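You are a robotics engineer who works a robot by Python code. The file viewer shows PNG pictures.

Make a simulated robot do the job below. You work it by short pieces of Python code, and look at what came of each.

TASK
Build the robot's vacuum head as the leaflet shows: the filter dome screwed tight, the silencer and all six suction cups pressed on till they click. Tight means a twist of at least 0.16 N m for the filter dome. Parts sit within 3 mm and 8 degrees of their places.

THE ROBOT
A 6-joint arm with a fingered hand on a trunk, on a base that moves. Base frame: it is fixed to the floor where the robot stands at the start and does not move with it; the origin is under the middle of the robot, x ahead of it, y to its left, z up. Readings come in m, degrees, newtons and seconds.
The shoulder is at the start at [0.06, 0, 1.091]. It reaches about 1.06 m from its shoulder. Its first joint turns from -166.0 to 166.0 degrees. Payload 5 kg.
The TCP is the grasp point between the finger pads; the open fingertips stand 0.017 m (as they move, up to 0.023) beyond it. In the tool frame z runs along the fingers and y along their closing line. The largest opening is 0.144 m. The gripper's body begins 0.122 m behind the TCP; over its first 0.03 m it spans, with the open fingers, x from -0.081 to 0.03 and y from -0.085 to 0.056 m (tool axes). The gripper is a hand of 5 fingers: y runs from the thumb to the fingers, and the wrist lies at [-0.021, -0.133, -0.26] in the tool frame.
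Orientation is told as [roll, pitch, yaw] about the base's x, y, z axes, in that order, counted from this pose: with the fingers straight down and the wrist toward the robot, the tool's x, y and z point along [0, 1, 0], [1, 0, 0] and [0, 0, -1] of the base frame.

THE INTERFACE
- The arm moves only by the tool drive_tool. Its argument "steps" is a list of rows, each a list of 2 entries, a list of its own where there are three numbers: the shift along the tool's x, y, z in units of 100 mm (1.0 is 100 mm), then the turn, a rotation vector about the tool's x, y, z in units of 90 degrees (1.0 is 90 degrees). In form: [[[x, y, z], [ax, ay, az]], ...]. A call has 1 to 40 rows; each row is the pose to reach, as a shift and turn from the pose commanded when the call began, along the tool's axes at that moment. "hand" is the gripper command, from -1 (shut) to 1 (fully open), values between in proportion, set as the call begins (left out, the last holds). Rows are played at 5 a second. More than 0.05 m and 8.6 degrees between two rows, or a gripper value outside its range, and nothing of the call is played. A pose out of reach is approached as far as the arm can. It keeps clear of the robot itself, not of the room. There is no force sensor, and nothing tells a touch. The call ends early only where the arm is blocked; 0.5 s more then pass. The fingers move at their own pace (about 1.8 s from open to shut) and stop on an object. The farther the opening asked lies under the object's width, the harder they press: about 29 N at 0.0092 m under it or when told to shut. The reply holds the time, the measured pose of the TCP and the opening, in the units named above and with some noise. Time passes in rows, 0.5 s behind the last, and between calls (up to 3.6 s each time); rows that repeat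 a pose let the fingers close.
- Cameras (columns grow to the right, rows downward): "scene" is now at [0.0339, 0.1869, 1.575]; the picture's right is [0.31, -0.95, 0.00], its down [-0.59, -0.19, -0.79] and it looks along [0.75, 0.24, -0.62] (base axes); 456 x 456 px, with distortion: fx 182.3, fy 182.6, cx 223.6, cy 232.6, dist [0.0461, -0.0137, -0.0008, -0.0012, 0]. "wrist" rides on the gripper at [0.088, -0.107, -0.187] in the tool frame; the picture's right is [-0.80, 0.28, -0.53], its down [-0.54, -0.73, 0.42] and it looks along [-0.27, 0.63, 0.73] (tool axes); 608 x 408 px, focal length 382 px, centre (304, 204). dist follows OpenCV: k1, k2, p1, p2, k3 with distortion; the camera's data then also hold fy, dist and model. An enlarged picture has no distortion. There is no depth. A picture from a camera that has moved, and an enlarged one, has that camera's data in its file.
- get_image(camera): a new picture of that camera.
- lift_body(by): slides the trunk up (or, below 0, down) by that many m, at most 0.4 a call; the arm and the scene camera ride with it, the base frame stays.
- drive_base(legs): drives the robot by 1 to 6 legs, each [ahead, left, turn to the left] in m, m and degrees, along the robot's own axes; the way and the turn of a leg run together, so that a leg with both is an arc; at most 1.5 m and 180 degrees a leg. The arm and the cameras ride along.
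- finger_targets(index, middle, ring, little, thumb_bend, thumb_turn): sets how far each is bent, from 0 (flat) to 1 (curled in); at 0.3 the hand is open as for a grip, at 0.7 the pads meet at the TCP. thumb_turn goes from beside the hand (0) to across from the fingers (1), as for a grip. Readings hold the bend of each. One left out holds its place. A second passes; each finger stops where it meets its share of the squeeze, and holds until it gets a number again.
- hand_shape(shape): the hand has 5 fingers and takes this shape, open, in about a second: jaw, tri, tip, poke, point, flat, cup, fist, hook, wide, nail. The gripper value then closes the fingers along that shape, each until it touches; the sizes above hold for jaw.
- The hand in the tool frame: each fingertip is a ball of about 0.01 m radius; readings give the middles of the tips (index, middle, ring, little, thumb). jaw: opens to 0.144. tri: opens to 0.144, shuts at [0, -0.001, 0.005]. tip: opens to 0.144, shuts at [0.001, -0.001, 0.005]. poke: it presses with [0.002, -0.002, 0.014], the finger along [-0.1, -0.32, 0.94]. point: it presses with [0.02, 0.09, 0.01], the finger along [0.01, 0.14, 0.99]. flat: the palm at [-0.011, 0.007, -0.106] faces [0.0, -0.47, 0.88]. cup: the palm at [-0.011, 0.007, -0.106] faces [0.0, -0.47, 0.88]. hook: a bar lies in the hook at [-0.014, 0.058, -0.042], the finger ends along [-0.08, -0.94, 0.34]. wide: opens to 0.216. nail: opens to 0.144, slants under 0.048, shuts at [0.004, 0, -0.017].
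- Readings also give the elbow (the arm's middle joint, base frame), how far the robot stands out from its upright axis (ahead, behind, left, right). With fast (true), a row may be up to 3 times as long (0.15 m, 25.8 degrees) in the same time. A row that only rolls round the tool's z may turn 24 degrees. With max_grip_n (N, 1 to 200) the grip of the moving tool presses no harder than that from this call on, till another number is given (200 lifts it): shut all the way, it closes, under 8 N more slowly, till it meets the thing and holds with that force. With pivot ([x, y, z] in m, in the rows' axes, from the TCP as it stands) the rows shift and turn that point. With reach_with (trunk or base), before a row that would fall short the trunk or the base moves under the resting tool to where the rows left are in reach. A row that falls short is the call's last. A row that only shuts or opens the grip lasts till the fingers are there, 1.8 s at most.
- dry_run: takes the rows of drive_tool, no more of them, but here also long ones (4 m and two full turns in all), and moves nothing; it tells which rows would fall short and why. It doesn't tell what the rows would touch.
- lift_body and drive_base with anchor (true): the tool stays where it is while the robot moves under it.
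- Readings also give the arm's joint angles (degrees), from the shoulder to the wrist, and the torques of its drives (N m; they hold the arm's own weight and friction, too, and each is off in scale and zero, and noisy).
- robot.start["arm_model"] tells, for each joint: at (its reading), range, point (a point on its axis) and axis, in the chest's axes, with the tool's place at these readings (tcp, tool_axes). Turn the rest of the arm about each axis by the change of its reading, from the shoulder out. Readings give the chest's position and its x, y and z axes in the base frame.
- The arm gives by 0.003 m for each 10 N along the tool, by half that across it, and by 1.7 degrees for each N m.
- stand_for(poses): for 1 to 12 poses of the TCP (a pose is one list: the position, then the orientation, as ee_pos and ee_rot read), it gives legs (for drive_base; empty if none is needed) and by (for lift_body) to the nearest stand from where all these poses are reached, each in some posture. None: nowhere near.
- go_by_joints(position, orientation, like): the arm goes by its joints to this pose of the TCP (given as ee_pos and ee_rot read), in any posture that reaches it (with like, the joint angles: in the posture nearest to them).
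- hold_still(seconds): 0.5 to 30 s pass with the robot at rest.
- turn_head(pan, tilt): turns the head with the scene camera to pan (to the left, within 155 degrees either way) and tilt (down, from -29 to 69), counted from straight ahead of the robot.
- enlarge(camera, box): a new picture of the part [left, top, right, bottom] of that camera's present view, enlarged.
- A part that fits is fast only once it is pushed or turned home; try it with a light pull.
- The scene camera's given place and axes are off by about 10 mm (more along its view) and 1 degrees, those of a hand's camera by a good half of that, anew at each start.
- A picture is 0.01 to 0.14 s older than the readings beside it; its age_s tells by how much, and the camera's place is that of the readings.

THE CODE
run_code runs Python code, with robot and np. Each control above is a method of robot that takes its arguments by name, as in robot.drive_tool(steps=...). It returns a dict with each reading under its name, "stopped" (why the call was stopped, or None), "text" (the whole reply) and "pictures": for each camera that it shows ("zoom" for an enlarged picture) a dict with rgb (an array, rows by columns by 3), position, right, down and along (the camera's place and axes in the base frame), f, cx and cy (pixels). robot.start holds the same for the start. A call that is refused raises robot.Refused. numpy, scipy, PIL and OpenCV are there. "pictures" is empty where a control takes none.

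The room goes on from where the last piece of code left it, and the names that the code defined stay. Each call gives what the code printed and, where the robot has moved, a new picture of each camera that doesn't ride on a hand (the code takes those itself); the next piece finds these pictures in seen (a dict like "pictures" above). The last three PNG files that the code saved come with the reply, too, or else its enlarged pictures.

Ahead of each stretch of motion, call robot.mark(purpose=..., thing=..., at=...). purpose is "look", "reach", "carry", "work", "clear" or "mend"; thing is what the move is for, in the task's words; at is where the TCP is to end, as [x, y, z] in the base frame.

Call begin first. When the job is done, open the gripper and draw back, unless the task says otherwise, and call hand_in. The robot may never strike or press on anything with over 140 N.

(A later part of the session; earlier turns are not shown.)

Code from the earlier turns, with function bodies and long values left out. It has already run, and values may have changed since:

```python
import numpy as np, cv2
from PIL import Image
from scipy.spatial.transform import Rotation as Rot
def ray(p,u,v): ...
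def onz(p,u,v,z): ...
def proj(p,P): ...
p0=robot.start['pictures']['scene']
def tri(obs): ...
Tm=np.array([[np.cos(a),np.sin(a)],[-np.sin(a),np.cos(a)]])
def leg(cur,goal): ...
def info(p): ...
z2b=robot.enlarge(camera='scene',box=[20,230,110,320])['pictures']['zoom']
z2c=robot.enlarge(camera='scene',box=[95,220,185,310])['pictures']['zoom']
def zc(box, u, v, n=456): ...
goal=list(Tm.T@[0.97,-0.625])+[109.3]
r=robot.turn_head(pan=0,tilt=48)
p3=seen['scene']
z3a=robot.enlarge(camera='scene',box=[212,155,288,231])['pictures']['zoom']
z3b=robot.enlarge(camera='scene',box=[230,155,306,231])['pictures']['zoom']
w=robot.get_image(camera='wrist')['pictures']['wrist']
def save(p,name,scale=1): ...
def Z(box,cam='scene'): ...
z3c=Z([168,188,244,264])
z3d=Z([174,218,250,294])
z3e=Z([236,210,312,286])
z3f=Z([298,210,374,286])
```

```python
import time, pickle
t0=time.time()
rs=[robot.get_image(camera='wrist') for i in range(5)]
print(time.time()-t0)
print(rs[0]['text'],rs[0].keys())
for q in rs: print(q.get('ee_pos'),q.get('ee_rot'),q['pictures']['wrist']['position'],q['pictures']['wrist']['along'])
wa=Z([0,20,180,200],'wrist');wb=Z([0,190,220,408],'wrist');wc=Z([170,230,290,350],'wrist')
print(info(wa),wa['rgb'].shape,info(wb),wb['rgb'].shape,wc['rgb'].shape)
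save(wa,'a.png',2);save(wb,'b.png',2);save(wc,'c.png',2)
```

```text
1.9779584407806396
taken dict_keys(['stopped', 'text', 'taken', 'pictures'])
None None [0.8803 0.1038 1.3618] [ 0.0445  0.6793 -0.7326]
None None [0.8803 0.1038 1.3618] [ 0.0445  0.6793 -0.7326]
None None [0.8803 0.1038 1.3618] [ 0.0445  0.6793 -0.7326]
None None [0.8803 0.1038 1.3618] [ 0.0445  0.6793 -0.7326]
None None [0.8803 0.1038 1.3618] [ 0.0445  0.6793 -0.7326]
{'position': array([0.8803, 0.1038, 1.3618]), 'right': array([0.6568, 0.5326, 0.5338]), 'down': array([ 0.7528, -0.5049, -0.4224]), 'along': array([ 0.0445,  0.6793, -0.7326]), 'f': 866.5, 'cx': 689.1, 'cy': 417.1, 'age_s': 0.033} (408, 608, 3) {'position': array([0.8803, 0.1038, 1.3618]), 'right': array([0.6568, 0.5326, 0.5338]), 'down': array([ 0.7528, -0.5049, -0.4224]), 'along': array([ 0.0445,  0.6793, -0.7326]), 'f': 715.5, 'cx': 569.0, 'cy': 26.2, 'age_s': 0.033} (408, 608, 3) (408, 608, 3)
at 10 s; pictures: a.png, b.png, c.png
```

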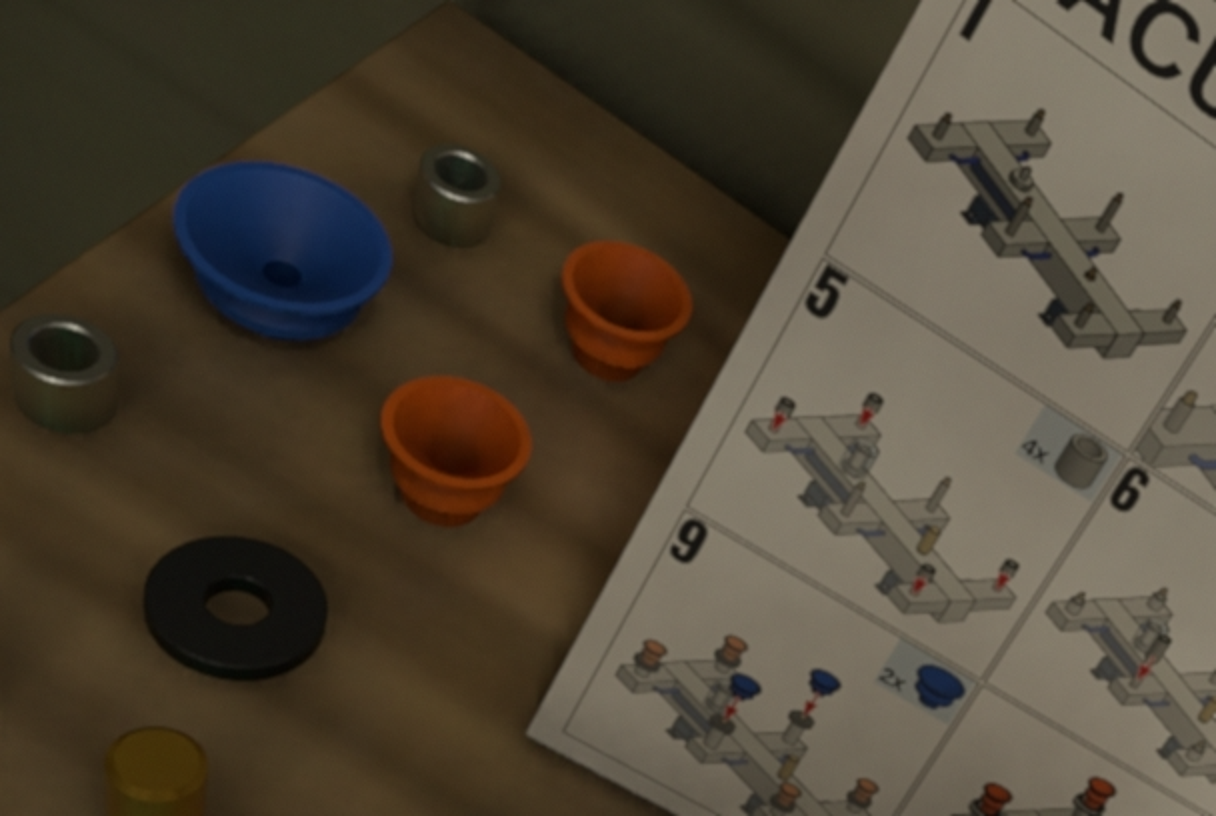

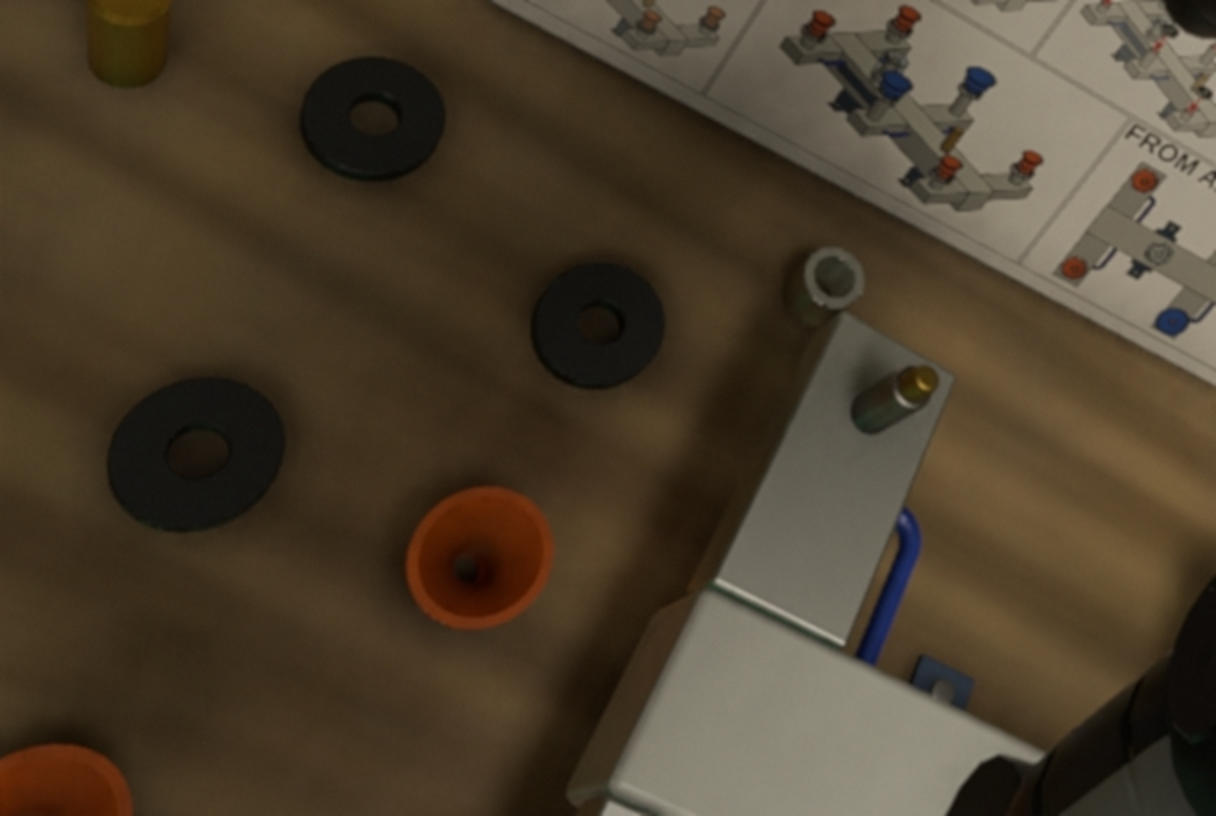

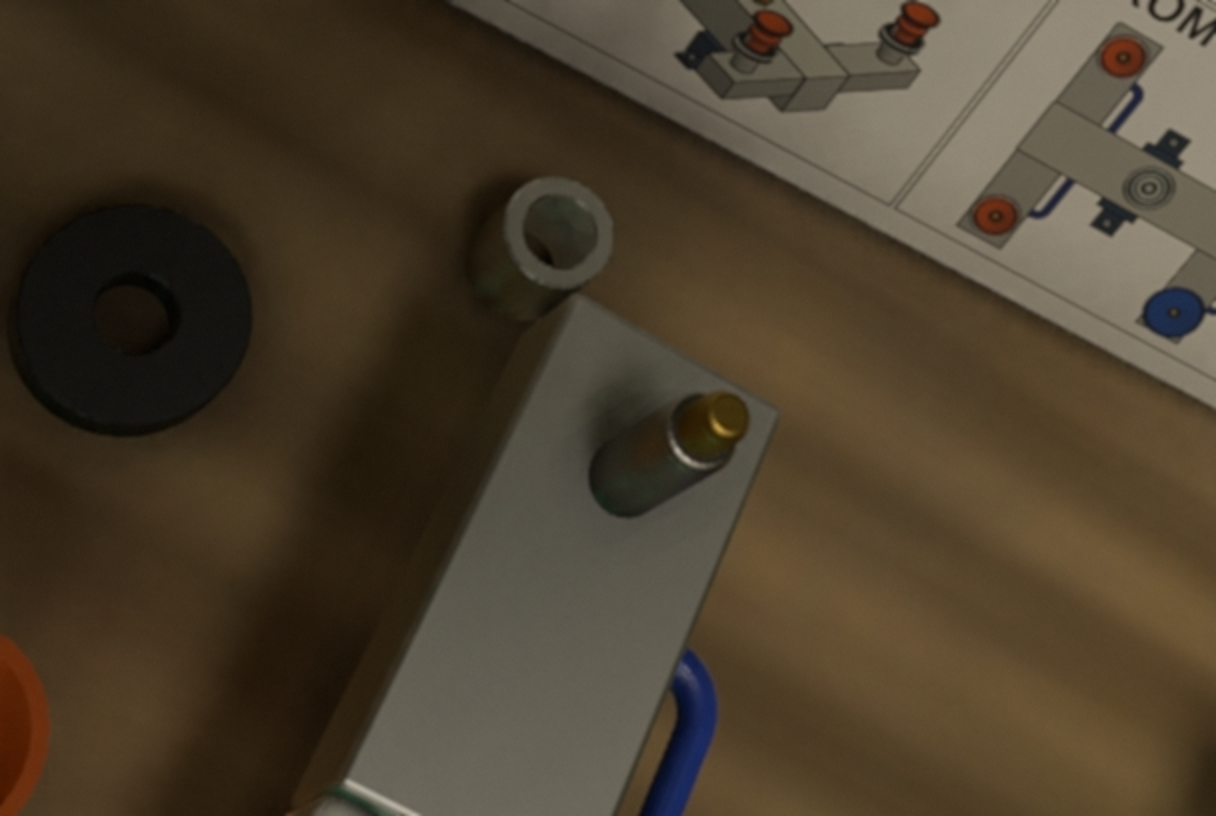

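```python
from scipy.optimize import least_squares
A=np.radians(19.3)
RW=np.array([[np.cos(A),np.sin(A),0],[-np.sin(A),np.cos(A),0],[0,0,1]])  # base->work
def campose(p):
    R=np.stack([p['right'],p['down'],p['along']],1).astype(float)
    u,s,vt=np.linalg.svd(R);R=u@vt
    return RW@R, RW@np.array(p['position'],float)
OBS=[]  # (view id, cam, R, t, name, xn, yn, sigma_rad)
def addobs(vid,cam,p,picks,sc=1,sig=0.7,off=0):
    R,t=campose(p)
    for k,(u,v) in picks.items():
        u=(u-off+0.5)/sc-0.5;v=(v+0.5)/sc-0.5
        OBS.append((vid,cam,R,t,k,(u-p['cx'])/p['f'],(v-p['cy'])/p['f'],sig/p['f']))
z0f=dict(position=p0['position'],right=p0['right'],down=p0['down'],along=p0['along'],f=1044.,cx=-7.4,cy=299.5)
addobs('s0','scene',z0f,dict(pFR=(77,56),pNR=(224,57),pFM=(95,109),pNM=(263,107),pFL=(115,224),pNL=(305,222),pfil=(190,183),psil=(160,109),s4=(48,314),w3=(103,365),o4=(194,342),w6=(289,355),o3=(308,381),l2=(366,365),w4=(208,420),w2=(88,437)),1,1.0)
addobs('s2','scene',z2b,dict(o1=(101,189),o2=(206,193),s1=(42,272),b1=(116,282),s2=(204,308),w1=(309,229),filt=(352,253),sil=(386,176),w2=(421,128)),1,1.0)
addobs('s2','scene',z2c,dict(s4=(90,31),w3=(125,91),o4=(211,69),w6=(329,85),o3=(302,119),l2=(355,108),w4=(194,159),w2=(54,178),dome=(279,183),sil=(20,224),b2=(122,266),l1=(236,242),s3=(311,311),w5=(236,335)),1,1.0)
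addobs('s3','scene',z3c,dict(s1=(320,171),o1=(452,169),b1=(276,251),o2=(432,290),s2=(225,371),w1=(390,446),filt=(280,517),sil=(437,505),w2=(613,529),w3=(857,576),b2=(346,696),w4=(666,757)),2)
addobs('s3','scene',z3d,dict(o4=(818,355),l1=(279,522),dome=(439,569),o3=(674,582),w5=(131,595),w6=(848,631),l2=(680,691),s3=(144,724)),2)
addobs('s3','scene',z3e,dict(s4=(186,200),pFL=(292,137),pFM=(833,82),pNL=(382,573),pfil=(603,359)),2)
addobs('s3','scene',z3f,dict(pFR=(1499,137),pNM=(1211,520),pNR=(1778,571),psil=(1319,381)),2,off=912)
addobs('w3','wrist',wa,dict(s1=(458,170),b1=(282,234),o1=(626,288),o2=(456,429),s2=(63,349),w1=(236,602),sil=(157,758)),2)
addobs('w3','wrist',wb,dict(w2=(374,116),w3=(601,323),w4=(197,451),o4=(480,557),s4=(833,278),pFL=(923,379)),2)
GROUPS=[['w1','w2','w3','w4','w5','w6'],['o1','o2','o3','o4'],['b1','b2'],['s1','s2','s3','s4'],['l1','l2'],['pFL','pNL','pFR','pNR'],['pFM','pNM']]
def BA(verbose=True,viewsig=None):
    names=sorted({o[4] for o in OBS});views=sorted({o[0] for o in OBS})
    ni={n:i for i,n in enumerate(names)};vi={v:i for i,v in enumerate(views)}
    X0=[]
    for n in names:
        Am=np.zeros((3,3));b=np.zeros(3)
        for o in OBS:
            if o[4]==n:
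                d=o[2]@[o[5],o[6],1];d/=np.linalg.norm(d);M=np.eye(3)-np.outer(d,d);Am+=M;b+=M@o[3]
        Am[2,2]+=1e-3;b[2]+=1e-3*0.87
        X0.append(np.linalg.solve(Am,b))
    Rs=np.array([o[2] for o in OBS]);ts=np.array([o[3] for o in OBS]);xy=np.array([o[5:7] for o in OBS]);sg=np.array([o[7] for o in OBS])
    ci=np.array([0 if o[1]=='scene' else 1 for o in OBS]);oi=np.array([ni[o[4]] for o in OBS]);ov=np.array([vi[o[0]] for o in OBS])
    vs=np.array([([0.003,0.003,0.003,0.004,0.004,0.001] if v in('s0','s2') else [0.001]*3+[0.0005]*3 if v[0]=='s' else [0.0008]*3+[0.0003]*3) for v in views])
    cs=np.array([[0.015]*3+[0.008,0.008,0.015],[0.008]*3+[0.004,0.004,0.008]])
    nv=len(views)
    def res(x,parts=False):
        c=x[:12].reshape(2,6);v=x[12:12+6*nv].reshape(nv,6);X=x[12+6*nv:].reshape(-1,3)
        P=X[oi]-ts-v[ov,3:]
        P=Rot.from_rotvec(-v[ov,:3]).apply(P)
        P=np.einsum('nji,nj->ni',Rs,P)-c[ci,3:]
        P=Rot.from_rotvec(-c[ci,:3]).apply(P)
        e=(P[:,:2]/P[:,2:]-xy)/sg[:,None]
        if parts: return e
        g=[]
        for G in GROUPS:
            zz=np.array([X[ni[n],2] for n in G if n in ni]);g+=list((zz-zz.mean())/0.0002)
        return np.concatenate([e.ravel(),(c/cs).ravel(),(v/vs).ravel(),g])
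    s=least_squares(res,np.concatenate([np.zeros(12+6*nv),np.ravel(X0)]),x_scale=0.001,loss='soft_l1',f_scale=2)
    x=s.x;C=np.linalg.inv(s.jac.T@s.jac);sd=np.sqrt(np.diag(C))
    L={n:x[12+6*nv:].reshape(-1,3)[i] for n,i in ni.items()}
    cal={'scene':x[:6],'wrist':x[6:12]}
    if verbose:
        print('cal',x[:12].reshape(2,6),'sd',sd[:12].reshape(2,6))
        print('views',{v:np.round(x[12+6*i:18+6*i]*1000,1).tolist() for v,i in vi.items()})
        e=res(x,True);print('rms',np.sqrt((e**2).mean()),[(o[0],o[4],np.round(q,1).tolist()) for o,q in zip(OBS,e) if np.abs(q).max()>2.5])
        for n,i in ni.items(): print(n,L[n],np.round(sd[12+6*nv:].reshape(-1,3)[i]*1000,1))
    return L,cal
L,CAL=BA()
```

```text
cal [[-0.0048  0.0152 -0.0033 -0.0009  0.0091  0.003 ]
 [ 0.0005 -0.0004  0.0034  0.0026 -0.0036  0.0063]] sd [[0.0018 0.0042 0.0042 0.0035 0.0043 0.006 ]
 [0.0043 0.0048 0.0047 0.0033 0.0032 0.0047]]
views {'s0': [-1.5, -0.7, -0.1, -0.8, -1.0, -0.1], 's2': [-0.2, 0.8, -0.1, 2.1, -0.6, -0.0], 's3': [-0.0, 0.1, -0.0, -0.0, -0.0, 0.0], 'w3': [0.0, 0.0, -0.0, 0.0, 0.0, 0.0]}
rms 0.4906096106723222 []
b1 [0.636  0.1927 0.8608] [3.1 3.7 6.9]
b2 [ 0.6932 -0.0719  0.8608] [2.3 2.4 6.9]
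dome [ 0.7632 -0.1883  0.8802] [2.2 2.4 6.9]
filt [0.658  0.0193 0.866 ] [2.6 2.9 7. ]
l1 [ 0.7052 -0.1691  0.8806] [2.2 2.3 6.8]
l2 [ 0.8464 -0.2363  0.8807] [2.5 2.5 6.8]
o1 [0.716  0.2543 0.8617] [3.2 4.1 6.9]
o2 [0.7118 0.1656 0.8618] [2.9 3.5 6.9]
o3 [ 0.8468 -0.1825  0.8617] [2.4 2.4 6.9]
o4 [ 0.9066 -0.0795  0.8617] [2.7 2.4 6.9]
pFL [0.9871 0.0009 0.9546] [3.3 2.8 6.5]
pFM [1.1878 0.0028 0.9831] [4.7 3.6 6.4]
pFR [1.3869 0.0029 0.9546] [6.4 4.3 6.5]
pNL [ 0.9886 -0.1995  0.9546] [3.1 2.7 6.5]
pNM [ 1.1892 -0.1977  0.9831] [4.7 3.4 6.4]
pNR [ 1.3879 -0.1973  0.9546] [6.3 4.2 6.5]
pfil [ 1.0883 -0.098   0.9411] [3.9 3.  6.6]
psil [ 1.2889 -0.0969  0.9279] [5.6 3.8 6.8]
s1 [0.6484 0.2658 0.8497] [3.3 4.2 7. ]
s2 [0.6202 0.123  0.8497] [2.9 3.3 7. ]
s3 [ 0.6608 -0.2322  0.8497] [2.4 2.5 7. ]
s4 [0.9677 0.0671 0.8497] [3.4 3.  7. ]
sil [0.7239 0.0192 0.8735] [2.4 2.6 6.8]
w1 [0.6963 0.0897 0.8346] [2.7 3.  7. ]
w2 [0.7975 0.0397 0.8346] [2.6 2.7 7. ]
w3 [0.9022 0.0135 0.8346] [2.9 2.7 7. ]
w4 [ 0.8194 -0.0814  0.8346] [2.4 2.3 7. ]
w5 [ 0.6462 -0.1716  0.8346] [2.4 2.4 7. ]
w6 [ 0.9124 -0.1864  0.8346] [2.7 2.5 7. ]
at 10 s; pictures: none, as the robot has not moved
```

```python
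from scipy.spatial.transform import Slerp
R0=np.array([[0,1,0],[1,0,0],[0,0,-1.]]).T
def Rtool(rpy): return RW@Rot.from_euler('xyz',rpy,degrees=True).as_matrix()@R0   # work frame
def Ryaw(y,pitch=0,roll=0): return Rtool([roll,pitch,109.3+y])
def meas(r): return RW@np.array(r['ee_pos']),Rtool(r['ee_rot'])
def tobase(P): return [float(x) for x in RW.T@np.asarray(P,float)]
def rpyw(R):
    e=Rot.from_matrix(RW.T@R@R0.T).as_euler('xyz',degrees=True);e[2]=(e[2]-109.3+180)%360-180;return e
class S: pass
S.P=RW@np.array([0.9274,0.2353,1.176]);S.R=Rtool([0,0,109.4]);S.r=r;S.log=[]
def show(r=None):
    r=r or S.r
    P,R=meas(r)
    print('t',r['t'],'P',P,'rpy',np.round(rpyw(R),1),'err mm',np.round((P-S.P)*1000,1),'w',r['gripper_width'],'stopped',r['stopped'])
    print('  q',r['joint angles'],'tau',r['joint torques'],'bend',r['bend'])
    print('  tips',np.round(np.array(r['fingertips'])*1000,1).tolist())
    ex=[l for l in r['text'].split('\n') if l.split(':')[0] not in ('t','ee_pos','ee_rot','gripper_width','shape','bend','fingertips','joint angles','joint torques','elbow','trunk travel left (down, up)','robot x, y, heading','stands out','chest position','chest axes','head pan, tilt')]
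    if ex: print('  ',ex)
def rows_of(poses,P0=None,Rr=None):
    P0=S.P if P0 is None else P0;Rr=S.R if Rr is None else Rr
    return [[[float(x) for x in Rr.T@(P-P0)*10],[float(x) for x in Rot.from_matrix(Rr.T@R).as_rotvec()/(np.pi/2)]] for P,R in poses]
def play(poses,**kw):
    r=robot.drive_tool(steps=rows_of(poses),**kw)
    S.P,S.R=np.array(poses[-1][0],float),poses[-1][1];S.r=r
    S.log.append((S.P.copy(),S.R.copy(),{k:v for k,v in r.items() if k!='pictures'}))
    if r['stopped']: print('STOPPED',r['stopped'],r['text'])
    return r
def mark(p,thing,P): robot.mark(purpose=p,thing=thing,at=tobase(P))
print(S.P,rpyw(S.R))
mark('reach','filter cartridge',L['filt'])
S.r=robot.hand_shape(shape='tri');show()
zh=Z([235,135,311,211+0]);w=robot.get_image(camera='wrist')['pictures']['wrist']
save(Z([230,140,310,220]),'a.png',2);save(w,'b.png',1.5)
```

```text
[ 0.9531 -0.0844  1.176 ] [0.  0.  0.1]
t 11.3 P [ 0.9534 -0.0844  1.1761] rpy [-0.1  0.1 -0.1] err mm [ 0.3 -0.   0.1] w 0.142 stopped None
  q [2.0, -17.2, 0.0, 113.3, -13.0, 54.7, -17.2] tau [-0.59, -9.29, 0.96, -20.7, 0.2, -1.96, 0.11] bend [0.31, 0.3, 0.94, 0.93, 0.31, 0.97]
  tips [[12.0, 80.4, 4.7], [-12.7, 82.4, 6.5], [-36.6, -10.1, -76.1], [-52.6, -12.9, -81.2], [0.4, -84.1, 3.1]]
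at 11 s; pictures: scene, a.png, b.png
```

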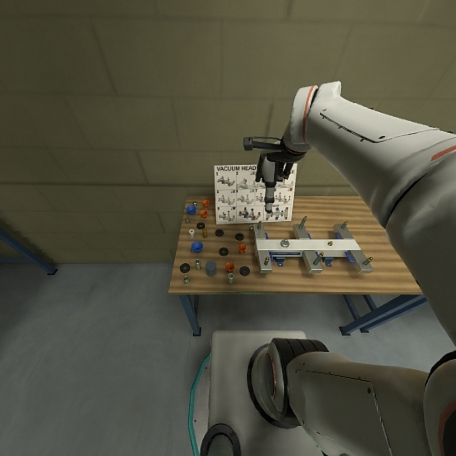

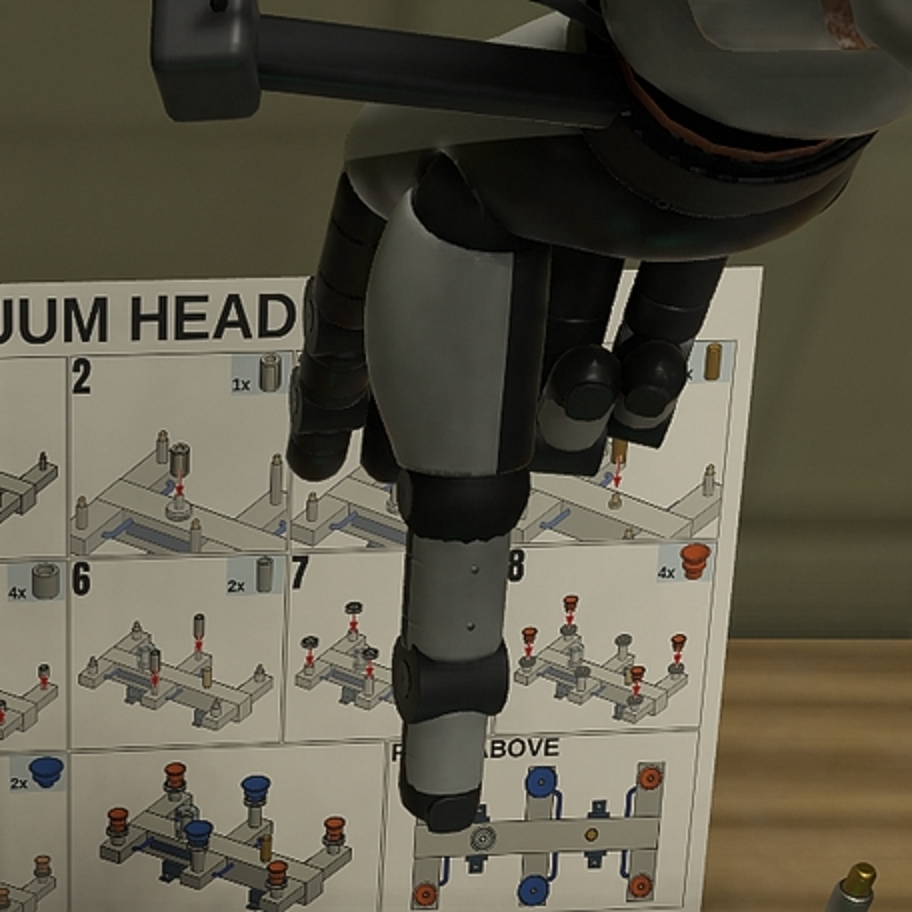

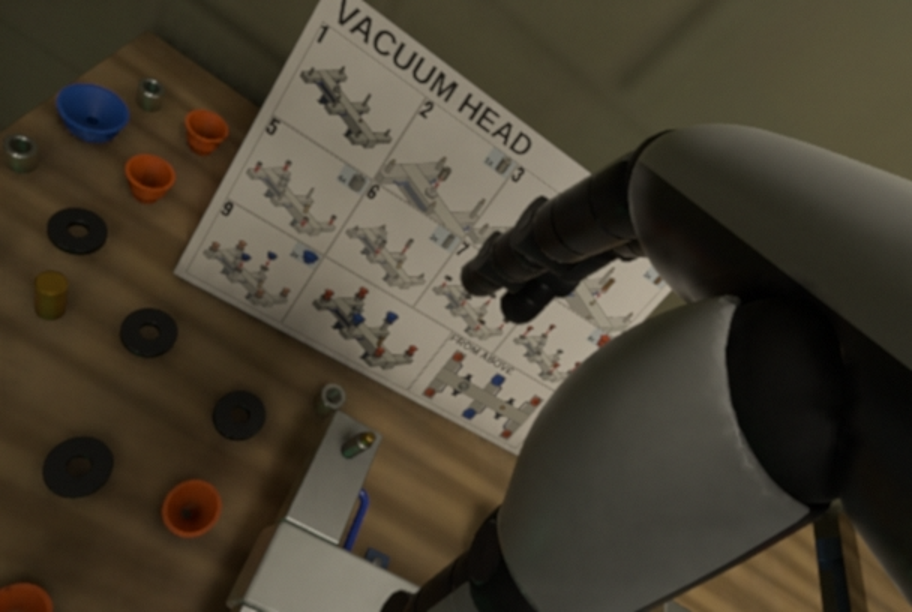

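```python
def bez(pts,n=200):
    pts=[np.asarray(p,float) for p in pts];t=np.linspace(0,1,n)[:,None]
    cur=[np.tile(p,(n,1)) for p in pts]
    while len(cur)>1: cur=[(1-t)*a+t*b for a,b in zip(cur[:-1],cur[1:])]
    return cur[0]
def rounded(pts,rad=0.05):
    pts=[np.asarray(p,float) for p in pts];out=[pts[0][None]];last=pts[0]
    for i in range(1,len(pts)-1):
        a,b,c=pts[i-1],pts[i],pts[i+1];la,lc=np.linalg.norm(b-a),np.linalg.norm(c-b)
        ri=rad[i-1] if hasattr(rad,'__len__') else rad
        if la<1e-6 or lc<1e-6: continue
        ra=min(ri,la*(1 if i==1 else .5));rc=min(ri,lc*(1 if i==len(pts)-2 else .5))
        s,e=b+(a-b)/la*ra,b+(c-b)/lc*rc
        out+= [bez([last,s],60),bez([s,b,e],60)];last=e
    out.append(bez([last,pts[-1]],60));P=np.vstack(out)
    s=np.r_[0,np.cumsum(np.linalg.norm(np.diff(P,axis=0),axis=1))]
    if s[-1]<1e-9: return np.tile(pts[0],(400,1))
    ss=np.linspace(0,s[-1],400);return np.stack([np.interp(ss,s,P[:,k]) for k in range(3)],1)
def timed(Ps,Rs,vmax=1.,acc=0.3,v0=0.1,v1=0.08):
    d=np.maximum(np.linalg.norm(np.diff(Ps,axis=0),axis=1)/0.046,(Rs[1:]*Rs[:-1].inv()).magnitude()/np.radians(8))+1e-9
    s=np.r_[0,np.cumsum(d)];Lt=s[-1]
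    v=np.minimum(vmax,np.minimum(np.sqrt(v0**2+2*acc*s),np.sqrt(v1**2+2*acc*(Lt-s))))
    T=np.r_[0,np.cumsum(d/((v[1:]+v[:-1])/2))];n=max(1,int(np.ceil(T[-1])))
    f=np.interp(np.linspace(0,T[-1],n+1)[1:],T,np.arange(len(T)));sl=Slerp(np.arange(len(T)),Rs)
    return [(np.array([np.interp(x,np.arange(len(T)),Ps[:,k]) for k in range(3)]),sl(min(x,len(T)-1)).as_matrix()) for x in f]
def path(pts,R1=None,rad=0.05,turn=(0,1),P0=None,Rs0=None,**kw):
    P0=S.P if P0 is None else P0;Rs0=S.R if Rs0 is None else Rs0
    R1=Rs0 if R1 is None else R1
    Ps=rounded([P0]+list(pts),rad);f=np.clip((np.linspace(0,1,len(Ps))-turn[0])/(turn[1]-turn[0]),0,1)
    Rs=Slerp([0,1],Rot.from_matrix([Rs0,R1]))(f)
    return timed(Ps,Rs,**kw)
def hv(w): return float(np.clip(2*w/0.144-1,-1,1))
def up(P,d): return np.asarray(P,float)+[0,0,d]
tgt=np.array([L['filt'][0],L['filt'][1],0.945])
ps=path([up(tgt,0.06),tgt],Ryaw(15),rad=0.06)
print(len(ps),robot.dry_run(steps=rows_of(ps))['text'])
mark('reach','filter cartridge',tgt)
play(ps,hand=hv(0.05));show()
w=robot.get_image(camera='wrist')['pictures']['wrist'];save(w,'b.png',2)
zl=Z([222,155,298,231]);save(zl,'a.png',2.2)
```

```text
12 every row is in reach
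fingertips at the last pose, as now bent (base frame): [[0.56, 0.295, 0.939], [0.58, 0.31, 0.938], [0.651, 0.247, 1.02], [0.666, 0.254, 1.025], [0.662, 0.166, 0.941]]
t 14.9 P [0.6586 0.0192 0.9426] rpy [ 0.   0.1 14.7] err mm [ 0.6 -0.1 -2.4] w 0.051 stopped None
  q [-28.5, 20.8, 0.0, 104.1, -30.3, 23.8, 28.1] tau [-1.02, -18.93, 0.78, -19.69, -0.76, -1.8, 0.16] bend [0.56, 0.56, 0.95, 0.96, 0.56, 1.0]
  tips [[11.8, 35.3, 6.2], [-12.2, 35.6, 5.0], [-35.5, -10.2, -78.0], [-50.4, -12.2, -86.4], [0.2, -36.4, 4.1]]
   ["joints allow a turn about the tool's z of: [130.0, 0.0]"]
at 15 s; pictures: scene, b.png, a.png
```

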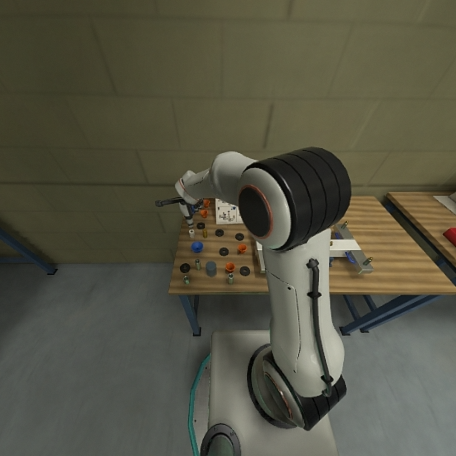

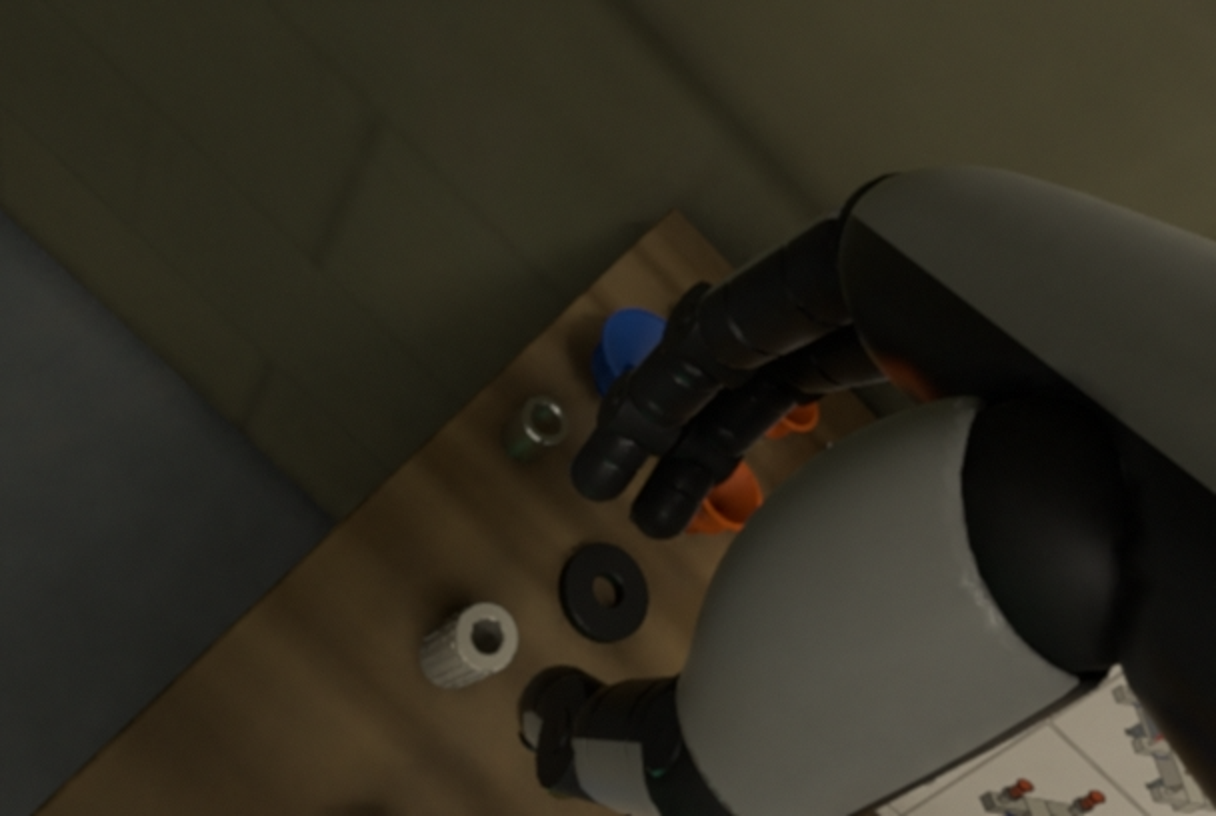

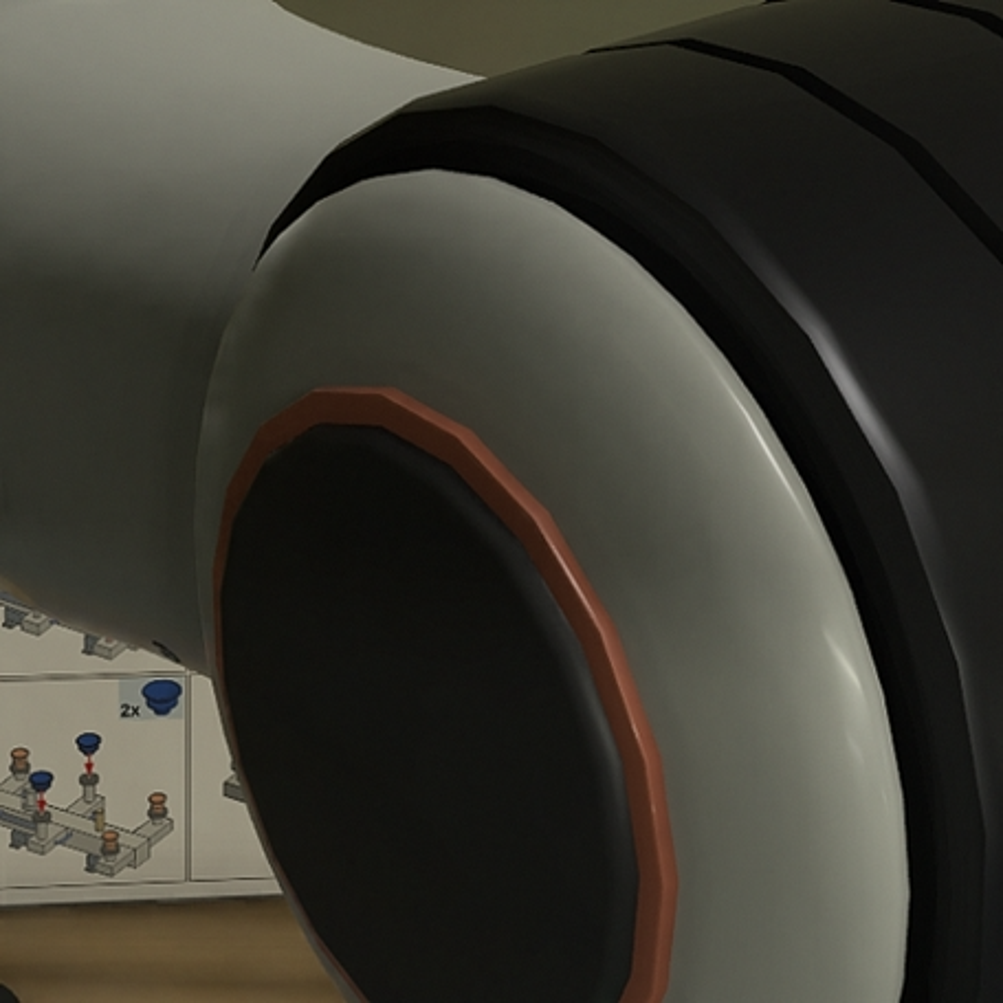

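```python
AM=robot.start['arm_model']
JA=np.array(AM['axis']);JP=np.array(AM['point']);JAT=np.array(AM['at']);JR=np.array(AM['range']);JI=[0,1,3,4,5,6]
def chest(r=None):
    r=r or S.r
    return RW@np.array(r['chest position']),RW@np.array(r['chest axes']).T
def FK(q,ch=None,joints=False):
    cp,cR=ch or chest()
    R=np.eye(3);t=np.zeros(3);js=[]
    for i in JI:
        ax=JA[i]/np.linalg.norm(JA[i]);js.append((cp+cR@(R@JP[i]+t),cR@R@ax))
        Ri=Rot.from_rotvec(ax*np.radians(q[i]-JAT[i])).as_matrix()
        t=t+R@(JP[i]-Ri@JP[i]);R=R@Ri
    P=cp+cR@(R@AM['tcp']+t);Rt=cR@R@np.array(AM['tool_axes']).T
    return (P,Rt,js) if joints else (P,Rt)
def JAC(q,ch=None):
    P,Rt,js=FK(q,ch,True)
    return np.array([np.r_[np.cross(a,P-p),a] for p,a in js]).T,P,Rt
def IK(P,R,q0,ch=None,it=40):
    q=np.array(q0,float)
    for k in range(it):
        J,Pc,Rc=JAC(q,ch);e=np.r_[P-Pc,0.2*Rot.from_matrix(R@Rc.T).as_rotvec()];J=J*np.array([1,1,1,.2,.2,.2])[:,None]
        if np.linalg.norm(e)<1e-5: break
        dq=J.T@np.linalg.solve(J@J.T+1e-6*np.eye(6),e);dq*=min(1,0.2/np.abs(dq).max())
        q[JI]+=np.degrees(dq);q=np.clip(q,JR[:,0],JR[:,1])
    return q,np.linalg.norm(e),np.linalg.svd(J)[1][-1]
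q=S.r['joint angles'];P,R=FK(q);print(P,rpyw(R),meas(S.r)[0])
qs=np.array(AM['at'])
def scan(P,ch=None,pitch=0):
    cp=(ch or chest())[0]
    out={}
    y0=np.degrees(np.arctan2(-(P[0]-cp[0]),P[1]-cp[1]-0.06))
    q0=np.array([-y0,0,0,110,-13,50,-17.]);y0=10*round(y0/10)
    for sgn in (1,-1):
        q=q0
        for k in range(0,22):
            y=y0+sgn*10*k
            q,e,sv=IK(P,Ryaw(y,pitch),q,ch)
            if e>1e-4: break
            out[y]=(q.copy(),sv)
    return out
for n in ['filt','dome','sil','s1','o1','b1','s2','s3','s4','l2','w3','pfil','psil','pFL','pNL','pFM','pNM','pFR','pNR']:
    o=scan(L[n]);ys=sorted(o)
    print(n,ys[:1],ys[-1:],' '.join('%d:%d'%(y,o[y][0][5]) for y in ys[::2]))
```

```text
[0.6594 0.0186 0.9444] [ 0.0001  0.0214 14.6211] [0.6586 0.0192 0.9426]
filt [-120] [140] -120:154 -100:122 -80:101 -60:82 -40:63 -20:45 0:26 20:11 40:17 60:35 80:53 100:72 120:92 140:113
dome [30] [140] 30:4 50:23 70:40 90:55 110:68 130:80
sil [-150] [140] -150:160 -130:139 -110:120 -90:102 -70:84 -50:66 -30:48 -10:30 10:13 30:13 50:30 70:48 90:66 110:85 130:103
s1 [-10] [30] -10:59 10:45 30:49
o1 [-30] [50] -30:66 -10:46 10:36 30:41 50:61
b1 [-40] [70] -40:80 -20:56 0:38 20:30 40:37 60:56
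s2 [-60] [100] -60:97 -40:72 -20:51 0:32 20:20 40:26 60:43 80:64 100:92
s3 [-50] [250] -50:-70 -30:-57 -10:-43 10:-27 30:-11 50:-11 70:-27 90:-42 110:-56 130:-69 150:-81 170:-91 190:-99 210:-103 230:-103 250:-99
s4 [-210] [120] -210:143 -190:162 -170:152 -150:133 -130:115 -110:97 -90:80 -70:62 -50:44 -30:26 -10:8 10:13 30:31 50:49 70:67 90:85 110:104
l2 [] [] 
w3 [-80] [120] -80:-71 -60:-55 -40:-38 -20:-21 0:-3 20:14 40:31 60:48 80:65 100:81 120:97
pfil [-230] [100] -230:115 -210:121 -190:122 -170:118 -150:109 -130:98 -110:85 -90:70 -70:54 -50:36 -30:18 -10:15 10:31 30:48 50:64 70:79 90:93
psil [-250] [80] -250:128 -230:137 -210:138 -190:131 -170:118 -150:103 -130:88 -110:71 -90:53 -70:35 -50:18 -30:15 -10:30 10:48 30:65 50:82 70:99
pFL [-210] [110] -210:136 -190:143 -170:140 -150:130 -130:116 -110:101 -90:84 -70:67 -50:49 -30:31 -10:18 10:23 30:39 50:57 70:74 90:91 110:108
pNL [] [] 
pFM [-170] [90] -170:150 -150:129 -130:110 -110:91 -90:73 -70:54 -50:36 -30:24 -10:28 10:43 30:61 50:79 70:98 90:117
pNM [-240] [80] -240:119 -220:123 -200:122 -180:117 -160:109 -140:98 -120:85 -100:71 -80:54 -60:36 -40:22 -20:27 0:43 20:59 40:74 60:88 80:100
pFR [-150] [60] -150:135 -130:104 -110:81 -90:61 -70:42 -50:29 -30:28 -10:41 10:60 30:80 50:105
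pNR [-260] [70] -260:133 -240:141 -220:140 -200:131 -180:118 -160:103 -140:87 -120:70 -100:52 -80:34 -60:19 -40:21 -20:37 0:54 20:72 40:88 60:105
at 15 s; pictures: none, as the robot has not moved
```

```python
c0=chest()
for dz in (-0.12,-0.18,-0.24):
    print('dz',dz)
    ch=(c0[0]+[0,0,dz],c0[1])
    for n in ['filt','dome','s1','o1','b1','s3','s4','l2','w6','o3','w4','pfil','pNL','pFM','pFR','pNR']:
        o=scan(L[n]-[0,0,0.01],ch);ys=sorted(o)
        if ys: print(' ',n,ys[:1],ys[-1:],'min j6 %d'%min(o[y][0][5] for y in ys),'max j4 %d'%max(o[y][0][3] for y in ys))
        else: print(' ',n,'none')
```

```text
dz -0.12
  filt [-100] [140] min j6 26 max j4 102
  dome [-180] [140] min j6 24 max j4 141
  s1 [0] [20] min j6 60 max j4 25
  o1 [-30] [40] min j6 49 max j4 46
  b1 [-40] [70] min j6 43 max j4 59
  s3 [-170] [160] min j6 16 max j4 140
  s4 [-150] [110] min j6 21 max j4 108
  l2 none
  w6 none
  o3 [-190] [130] min j6 21 max j4 146
  w4 [-190] [130] min j6 14 max j4 132
  pfil [-230] [100] min j6 33 max j4 127
  pNL [-210] [110] min j6 43 max j4 141
  pFM [-150] [90] min j6 41 max j4 102
  pFR [-140] [40] min j6 42 max j4 84
  pNR [-200] [60] min j6 35 max j4 113
dz -0.18
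  filt [-90] [130] min j6 34 max j4 98
  dome [-180] [140] min j6 35 max j4 135
  s1 none
  o1 [-20] [30] min j6 59 max j4 39
  b1 [-30] [60] min j6 51 max j4 53
  s3 [-170] [160] min j6 28 max j4 135
  s4 [-140] [110] min j6 30 max j4 104
  l2 [-190] [130] min j6 42 max j4 145
  w6 [-200] [120] min j6 30 max j4 146
  o3 [-190] [130] min j6 34 max j4 141
  w4 [-190] [130] min j6 25 max j4 128
  pfil [-170] [100] min j6 43 max j4 121
  pNL [-210] [100] min j6 53 max j4 134
  pFM [-140] [80] min j6 51 max j4 95
  pFR [-130] [30] min j6 51 max j4 78
  pNR [-180] [60] min j6 45 max j4 107
dz -0.24
  filt [-90] [130] min j6 44 max j4 92
  dome [-180] [140] min j6 46 max j4 129
  s1 none
  o1 [0] [20] min j6 73 max j4 22
  b1 [-20] [50] min j6 61 max j4 45
  s3 [-170] [150] min j6 39 max j4 129
  s4 [-120] [110] min j6 40 max j4 99
  l2 [-190] [130] min j6 53 max j4 138
  w6 [-200] [120] min j6 41 max j4 140
  o3 [-190] [130] min j6 45 max j4 134
  w4 [-190] [130] min j6 35 max j4 123
  pfil [-150] [90] min j6 53 max j4 113
  pNL [-140] [100] min j6 63 max j4 125
  pFM [-120] [70] min j6 61 max j4 87
  pFR [-110] [20] min j6 61 max j4 69
  pNR [-170] [60] min j6 55 max j4 99
at 15 s; pictures: none, as the robot has not moved
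```

```python
from scipy.ndimage import map_coordinates, gaussian_filter
from scipy.optimize import minimize
def camcal(p,cam):
    R,t=campose(p);c=CAL[cam]
    return R@Rot.from_rotvec(c[:3]).as_matrix(), t+R@c[3:]
def pj(p,cam,X):
    R,t=camcal(p,cam);c=(np.atleast_2d(X)-t)@R
    if 'dist' in p:
        K=np.array([[p['f'],0,p['cx']],[0,p.get('fy',p['f']),p['cy']],[0,0,1.]])
        return cv2.projectPoints(c,np.zeros(3),np.zeros(3),K,np.array(p['dist'],float))[0][:,0]
    return c[:,:2]/c[:,2:]*p['f']+[p['cx'],p['cy']]
def rayc(p,cam,u,v):
    R,t=camcal(p,cam);d=R@[(u-p['cx'])/p['f'],(v-p['cy'])/p['f'],1];return t,d/np.linalg.norm(d)
def atz(p,cam,u,v,z):
    o,d=rayc(p,cam,u,v);return o+d*(z-o[2])/d[2]
def full(cam): return robot.get_image(camera=cam)['pictures'][cam]
def zoomat(pf,cam,X,half=0.03):
    u,v=pj(pf,cam,X)[0];R,t=camcal(pf,cam);dep=(X-t)@R[:,2];H,W=pf['rgb'].shape[:2]
    if not(0<u<W and 0<v<H) or dep<0: return None
    h=max(H/12+0.5,half*pf['f']/dep);h=min(h,H/2);wd=h*W/H
    u=np.clip(u,wd,W-wd);v=np.clip(v,h,H-h)
    z=Z([int(round(u-wd)),int(round(v-h)),int(round(u+wd)),int(round(v+h))],cam);z['cam']=cam;return z
TH=np.linspace(0,2*np.pi,120,endpoint=False)
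def circ(X,r,Rn=None,th=TH):
    c=np.stack([np.cos(th),np.sin(th),0*th],1)*r
    return np.asarray(X)+(c if Rn is None else c@Rn.T)
def rectify(p,X,half=0.03,n=300,Rn=None):
    g=np.linspace(-half,half,n);xx,yy=np.meshgrid(g,-g);Pl=np.stack([xx.ravel(),yy.ravel(),0*xx.ravel()],1)
    if Rn is not None: Pl=Pl@Rn.T
    uv=pj(p,p['cam'],Pl+X).reshape(n,n,2).astype(np.float32)
    return cv2.remap(np.asarray(p['rgb']),uv[...,0],uv[...,1],cv2.INTER_CUBIC)
def gam(im): return (255*(np.asarray(im)/255.)**0.7).astype(np.uint8)
wf=full('wrist');ims=[];V4={}
for n in ['filt','w1','s2']:
    z=zoomat(wf,'wrist',L[n]);V4[n]=z;ims.append(gam(rectify(z,L[n],0.03,600)))
save(np.hstack(ims),'a.png')
save(np.hstack([gam(V4[n]['rgb']) for n in V4]),'b.png')
```

```text
at 15 s; pictures: a.png, b.png
```

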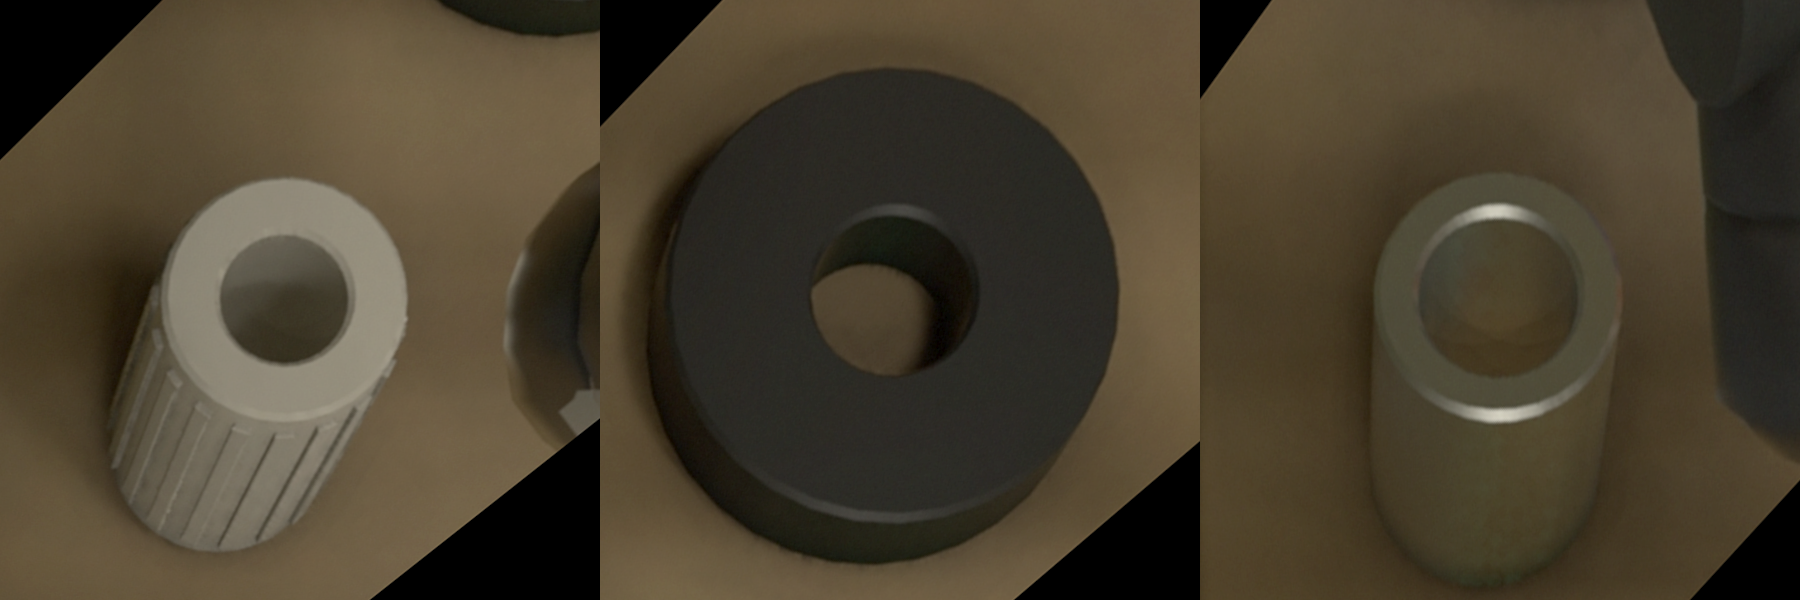

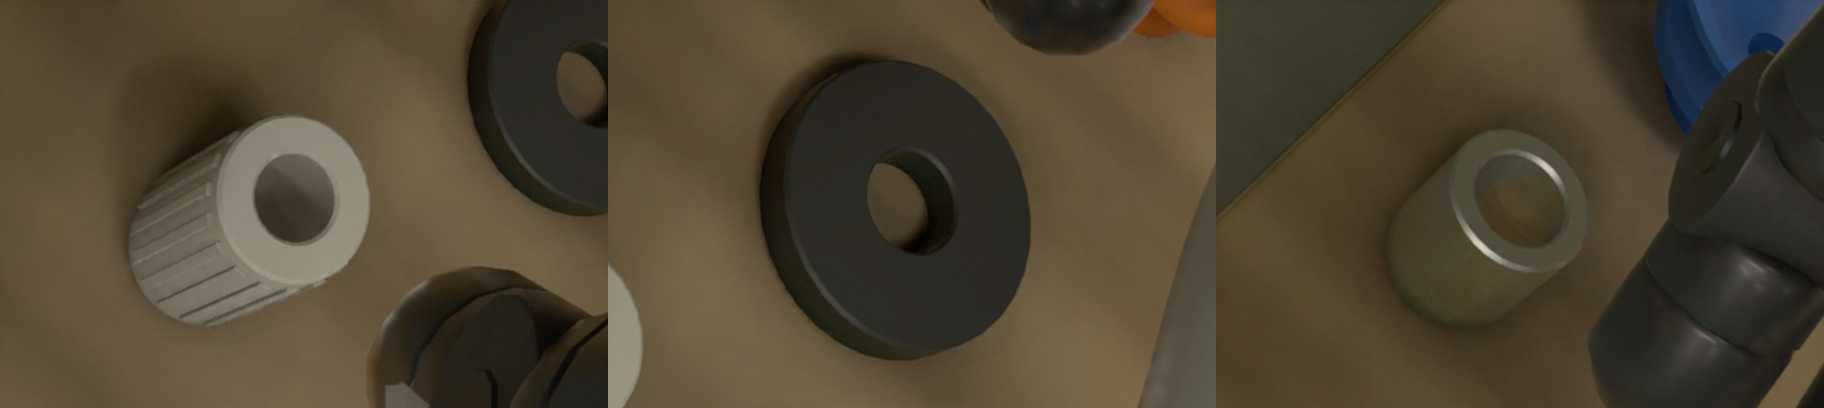

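```python
def kind(n):
    if n in('filt','dome','sil','pfil','psil'): return n
    return {'w':'w','s':'s','l':'s','o':'o','b':'b','p':'p'}[n[0]]
RAD={'filt':[11.9,6.6],'w':[22.1,8.3],'s':[11.9,8.4],'o':[19.6,17.3],'b':[28.6,26.3],'sil':[9.2],'dome':[20.5],'p':[4.0],'pfil':[4.5],'psil':[4.0]}
def fit(p,X,radii,search=6,Rn=None,scales=(0.97,1,1.03),sig=2.5,mask=None):
    half=(max(radii)+search+2)/1000;n=int(half*2*10000)+1
    im=rectify(p,X,half,n,Rn);f=np.sqrt(im.astype(float));f=gaussian_filter(f,(sig,sig,0))
    gx=np.gradient(f,axis=1);gy=np.gradient(f,axis=0)
    valid=cv2.erode((im.sum(2)>0).astype(np.uint8),np.ones((15,15),np.uint8))
    a,b,c=(gx*gx).sum(2)*valid,(gx*gy).sum(2)*valid,(gy*gy).sum(2)*valid
    cs,sn=np.cos(TH),np.sin(TH);c0=(n-1)/2
    def score(cx,cy,s,order=1):
        tot=0;cx=np.asarray(cx)[...,None];cy=np.asarray(cy)[...,None]
        for r in radii:
            co=[cy+r*10*s*sn,cx+r*10*s*cs]
            A_,B_,C_=[map_coordinates(m,co,order=order) for m in (a,b,c)]
            rad=A_*cs*cs+2*B_*cs*sn+C_*sn*sn;tan=A_+C_-rad
            g=np.sqrt(np.maximum(rad-3*tan,0));tot=tot+(g/(g+0.06)).mean(-1)
        return tot/len(radii)
    g=np.arange(-search*10,search*10+1,3.)+c0;xx,yy=np.meshgrid(g,g);best=(-1,)
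    for s in scales:
        sc=score(xx,yy,s,0);i=np.unravel_index(sc.argmax(),sc.shape)
        if sc[i]>best[0]: best=(sc[i],xx[i],yy[i],s)
    o=minimize(lambda x:-score(x[0],x[1],x[2]/100),[best[1],best[2],best[3]*100],method='Nelder-Mead',options=dict(xatol=.05,fatol=1e-5,initial_simplex=np.array([best[1],best[2],best[3]*100])+np.vstack([np.zeros(3),np.eye(3)*1.5])))
    cx,cy,s=o.x;s/=100
    d=np.array([(cx-c0)/1e4,-(cy-c0)/1e4,0]);Xn=X+(d if Rn is None else Rn@d)
    vis=gam(im).copy()
    for r in radii:
        for t in TH[::4]: cv2.circle(vis,(int(round(cx+r*10*s*np.cos(t))),int(round(cy+r*10*s*np.sin(t)))),1 if r<10 else 2,(0,255,0),-1)
    cv2.drawMarker(vis,(int(c0),int(c0)),(255,0,0),cv2.MARKER_CROSS,14,1)
    return dict(X=Xn,s=s,score=-o.fun,vis=vis,uv=pj(p,p['cam'],Xn)[0],p=p,d=Xn-X)
def sheet(vs,labels,name='a.png',size=360,cols=5):
    ims=[]
    for v,l in zip(vs,labels):
        im=cv2.resize(v,(size,size),interpolation=cv2.INTER_AREA);cv2.putText(im,l,(4,18),0,0.55,(255,255,0),1,cv2.LINE_AA);ims.append(im)
    cols=min(cols,len(ims))
    while len(ims)%cols: ims.append(np.zeros_like(ims[0]))
    save(np.vstack([np.hstack(ims[i:i+cols]) for i in range(0,len(ims),cols)]),name)
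PEND={}
def survey(vid,cam,names,name='a.png',search=5,**kw):
    pf=full(cam);out={}
    for n in names:
        z=zoomat(pf,cam,L[n],max(RAD[kind(n)])/1000+0.012)
        if z is None: continue
        out[n]=fit(z,L[n],RAD[kind(n)],search,sig=2.5 if cam=='wrist' else 4)
    PEND[vid]=out
    for n,f in out.items(): print(' ',n,np.round(f['d'][:2]*1000,1),'s %.3f sc %.2f'%(f['s'],f['score']),end=';')
    print()
    if out: sheet([f['vis'] for f in out.values()],[n+' %.2f'%f['score'] for n,f in out.items()],name,**kw)
    return out
def accept(vid,names=None,skip=()):
    for n,f in PEND[vid].items():
        if (names is None or n in names) and n not in skip:
            p=f['p'];R,t=campose(p);dist=np.linalg.norm(f['X']-t);u,v=f['uv']
            OBS[:]=[o for o in OBS if not(o[0]==vid and o[4]==n)]
            OBS.append((vid,p['cam'],R,t,n,(u-p['cx'])/p['f'],(v-p['cy'])/p['f'],(0.0002 if p['cam']=='wrist' else 0.0004)/dist))
survey('w4','wrist',['filt','w1','s2'])
mark('reach','filter cartridge',S.P)
S.r=robot.lift_body(by=-0.17,anchor=True);show();print(S.r['chest position'])
survey('s5','scene',['filt','sil','dome','b2','l1','l2','s3','w5','w4','w2','w3','w6','o3','o4','w1','s2','o2','pNL','pNR','pFR'],'b.png')
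```

```text
filt [-1.5 -0.1] s 1.018 sc 0.90;  w1 [-0.7  0.8] s 1.032 sc 0.73;  s2 [-0.1  1. ] s 1.004 sc 0.73;
t 18.0 P [0.659  0.0176 0.9462] rpy [ 0.   0.1 14.7] err mm [ 1.1 -1.8  1.2] w 0.051 stopped None
  q [-28.5, 12.0, 0.0, 90.8, -25.4, 48.5, 8.0] tau [-0.49, -17.44, 1.07, -20.66, -0.66, -2.02, 0.12] bend [0.56, 0.56, 0.95, 0.96, 0.56, 1.0]
  tips [[11.8, 35.3, 6.2], [-12.2, 35.6, 5.0], [-35.5, -10.2, -78.0], [-50.4, -12.2, -86.4], [0.2, -36.4, 4.1]]
[1.113, -0.2705, 0.9209]
  filt [ 0.3 -2.7] s 1.028 sc 0.82;  sil [0.1 1.2] s 0.980 sc 0.66;  dome [ 1.5 -0.1] s 1.047 sc 0.43;  b2 [ 0.  -0.3] s 0.997 sc 0.64;  l1 [-0.1 -0.7] s 0.950 sc 0.71;  l2 [-0.  -1.5] s 1.010 sc 0.84;  s3 [-0.4 -0.9] s 0.968 sc 0.71;  w5 [-0.6 -0.6] s 1.024 sc 0.68;  w4 [ 0.3 -1.1] s 1.026 sc 0.77;  w2 [-0.1 -0.4] s 1.028 sc 0.77;  w3 [ 0.2 -0.9] s 1.025 sc 0.78;  w6 [-0.2 -0.7] s 1.030 sc 0.79;  o3 [ 0.2 -1. ] s 1.048 sc 0.74;  o4 [ 0.2 -0.1] s 1.048 sc 0.76;  w1 [-0.5 -0. ] s 1.029 sc 0.73;  s2 [-1.8  1.7] s 0.956 sc 0.29;  o2 [0.  0.5] s 1.064 sc 0.67;  pNL [-2.6  4.1] s 0.996 sc 0.09;  pNR [-0.5 -3.4] s 0.977 sc 0.20;  pFR [0.3 2.7] s 0.951 sc 0.21;
at 18 s; pictures: scene, a.png, b.png
```

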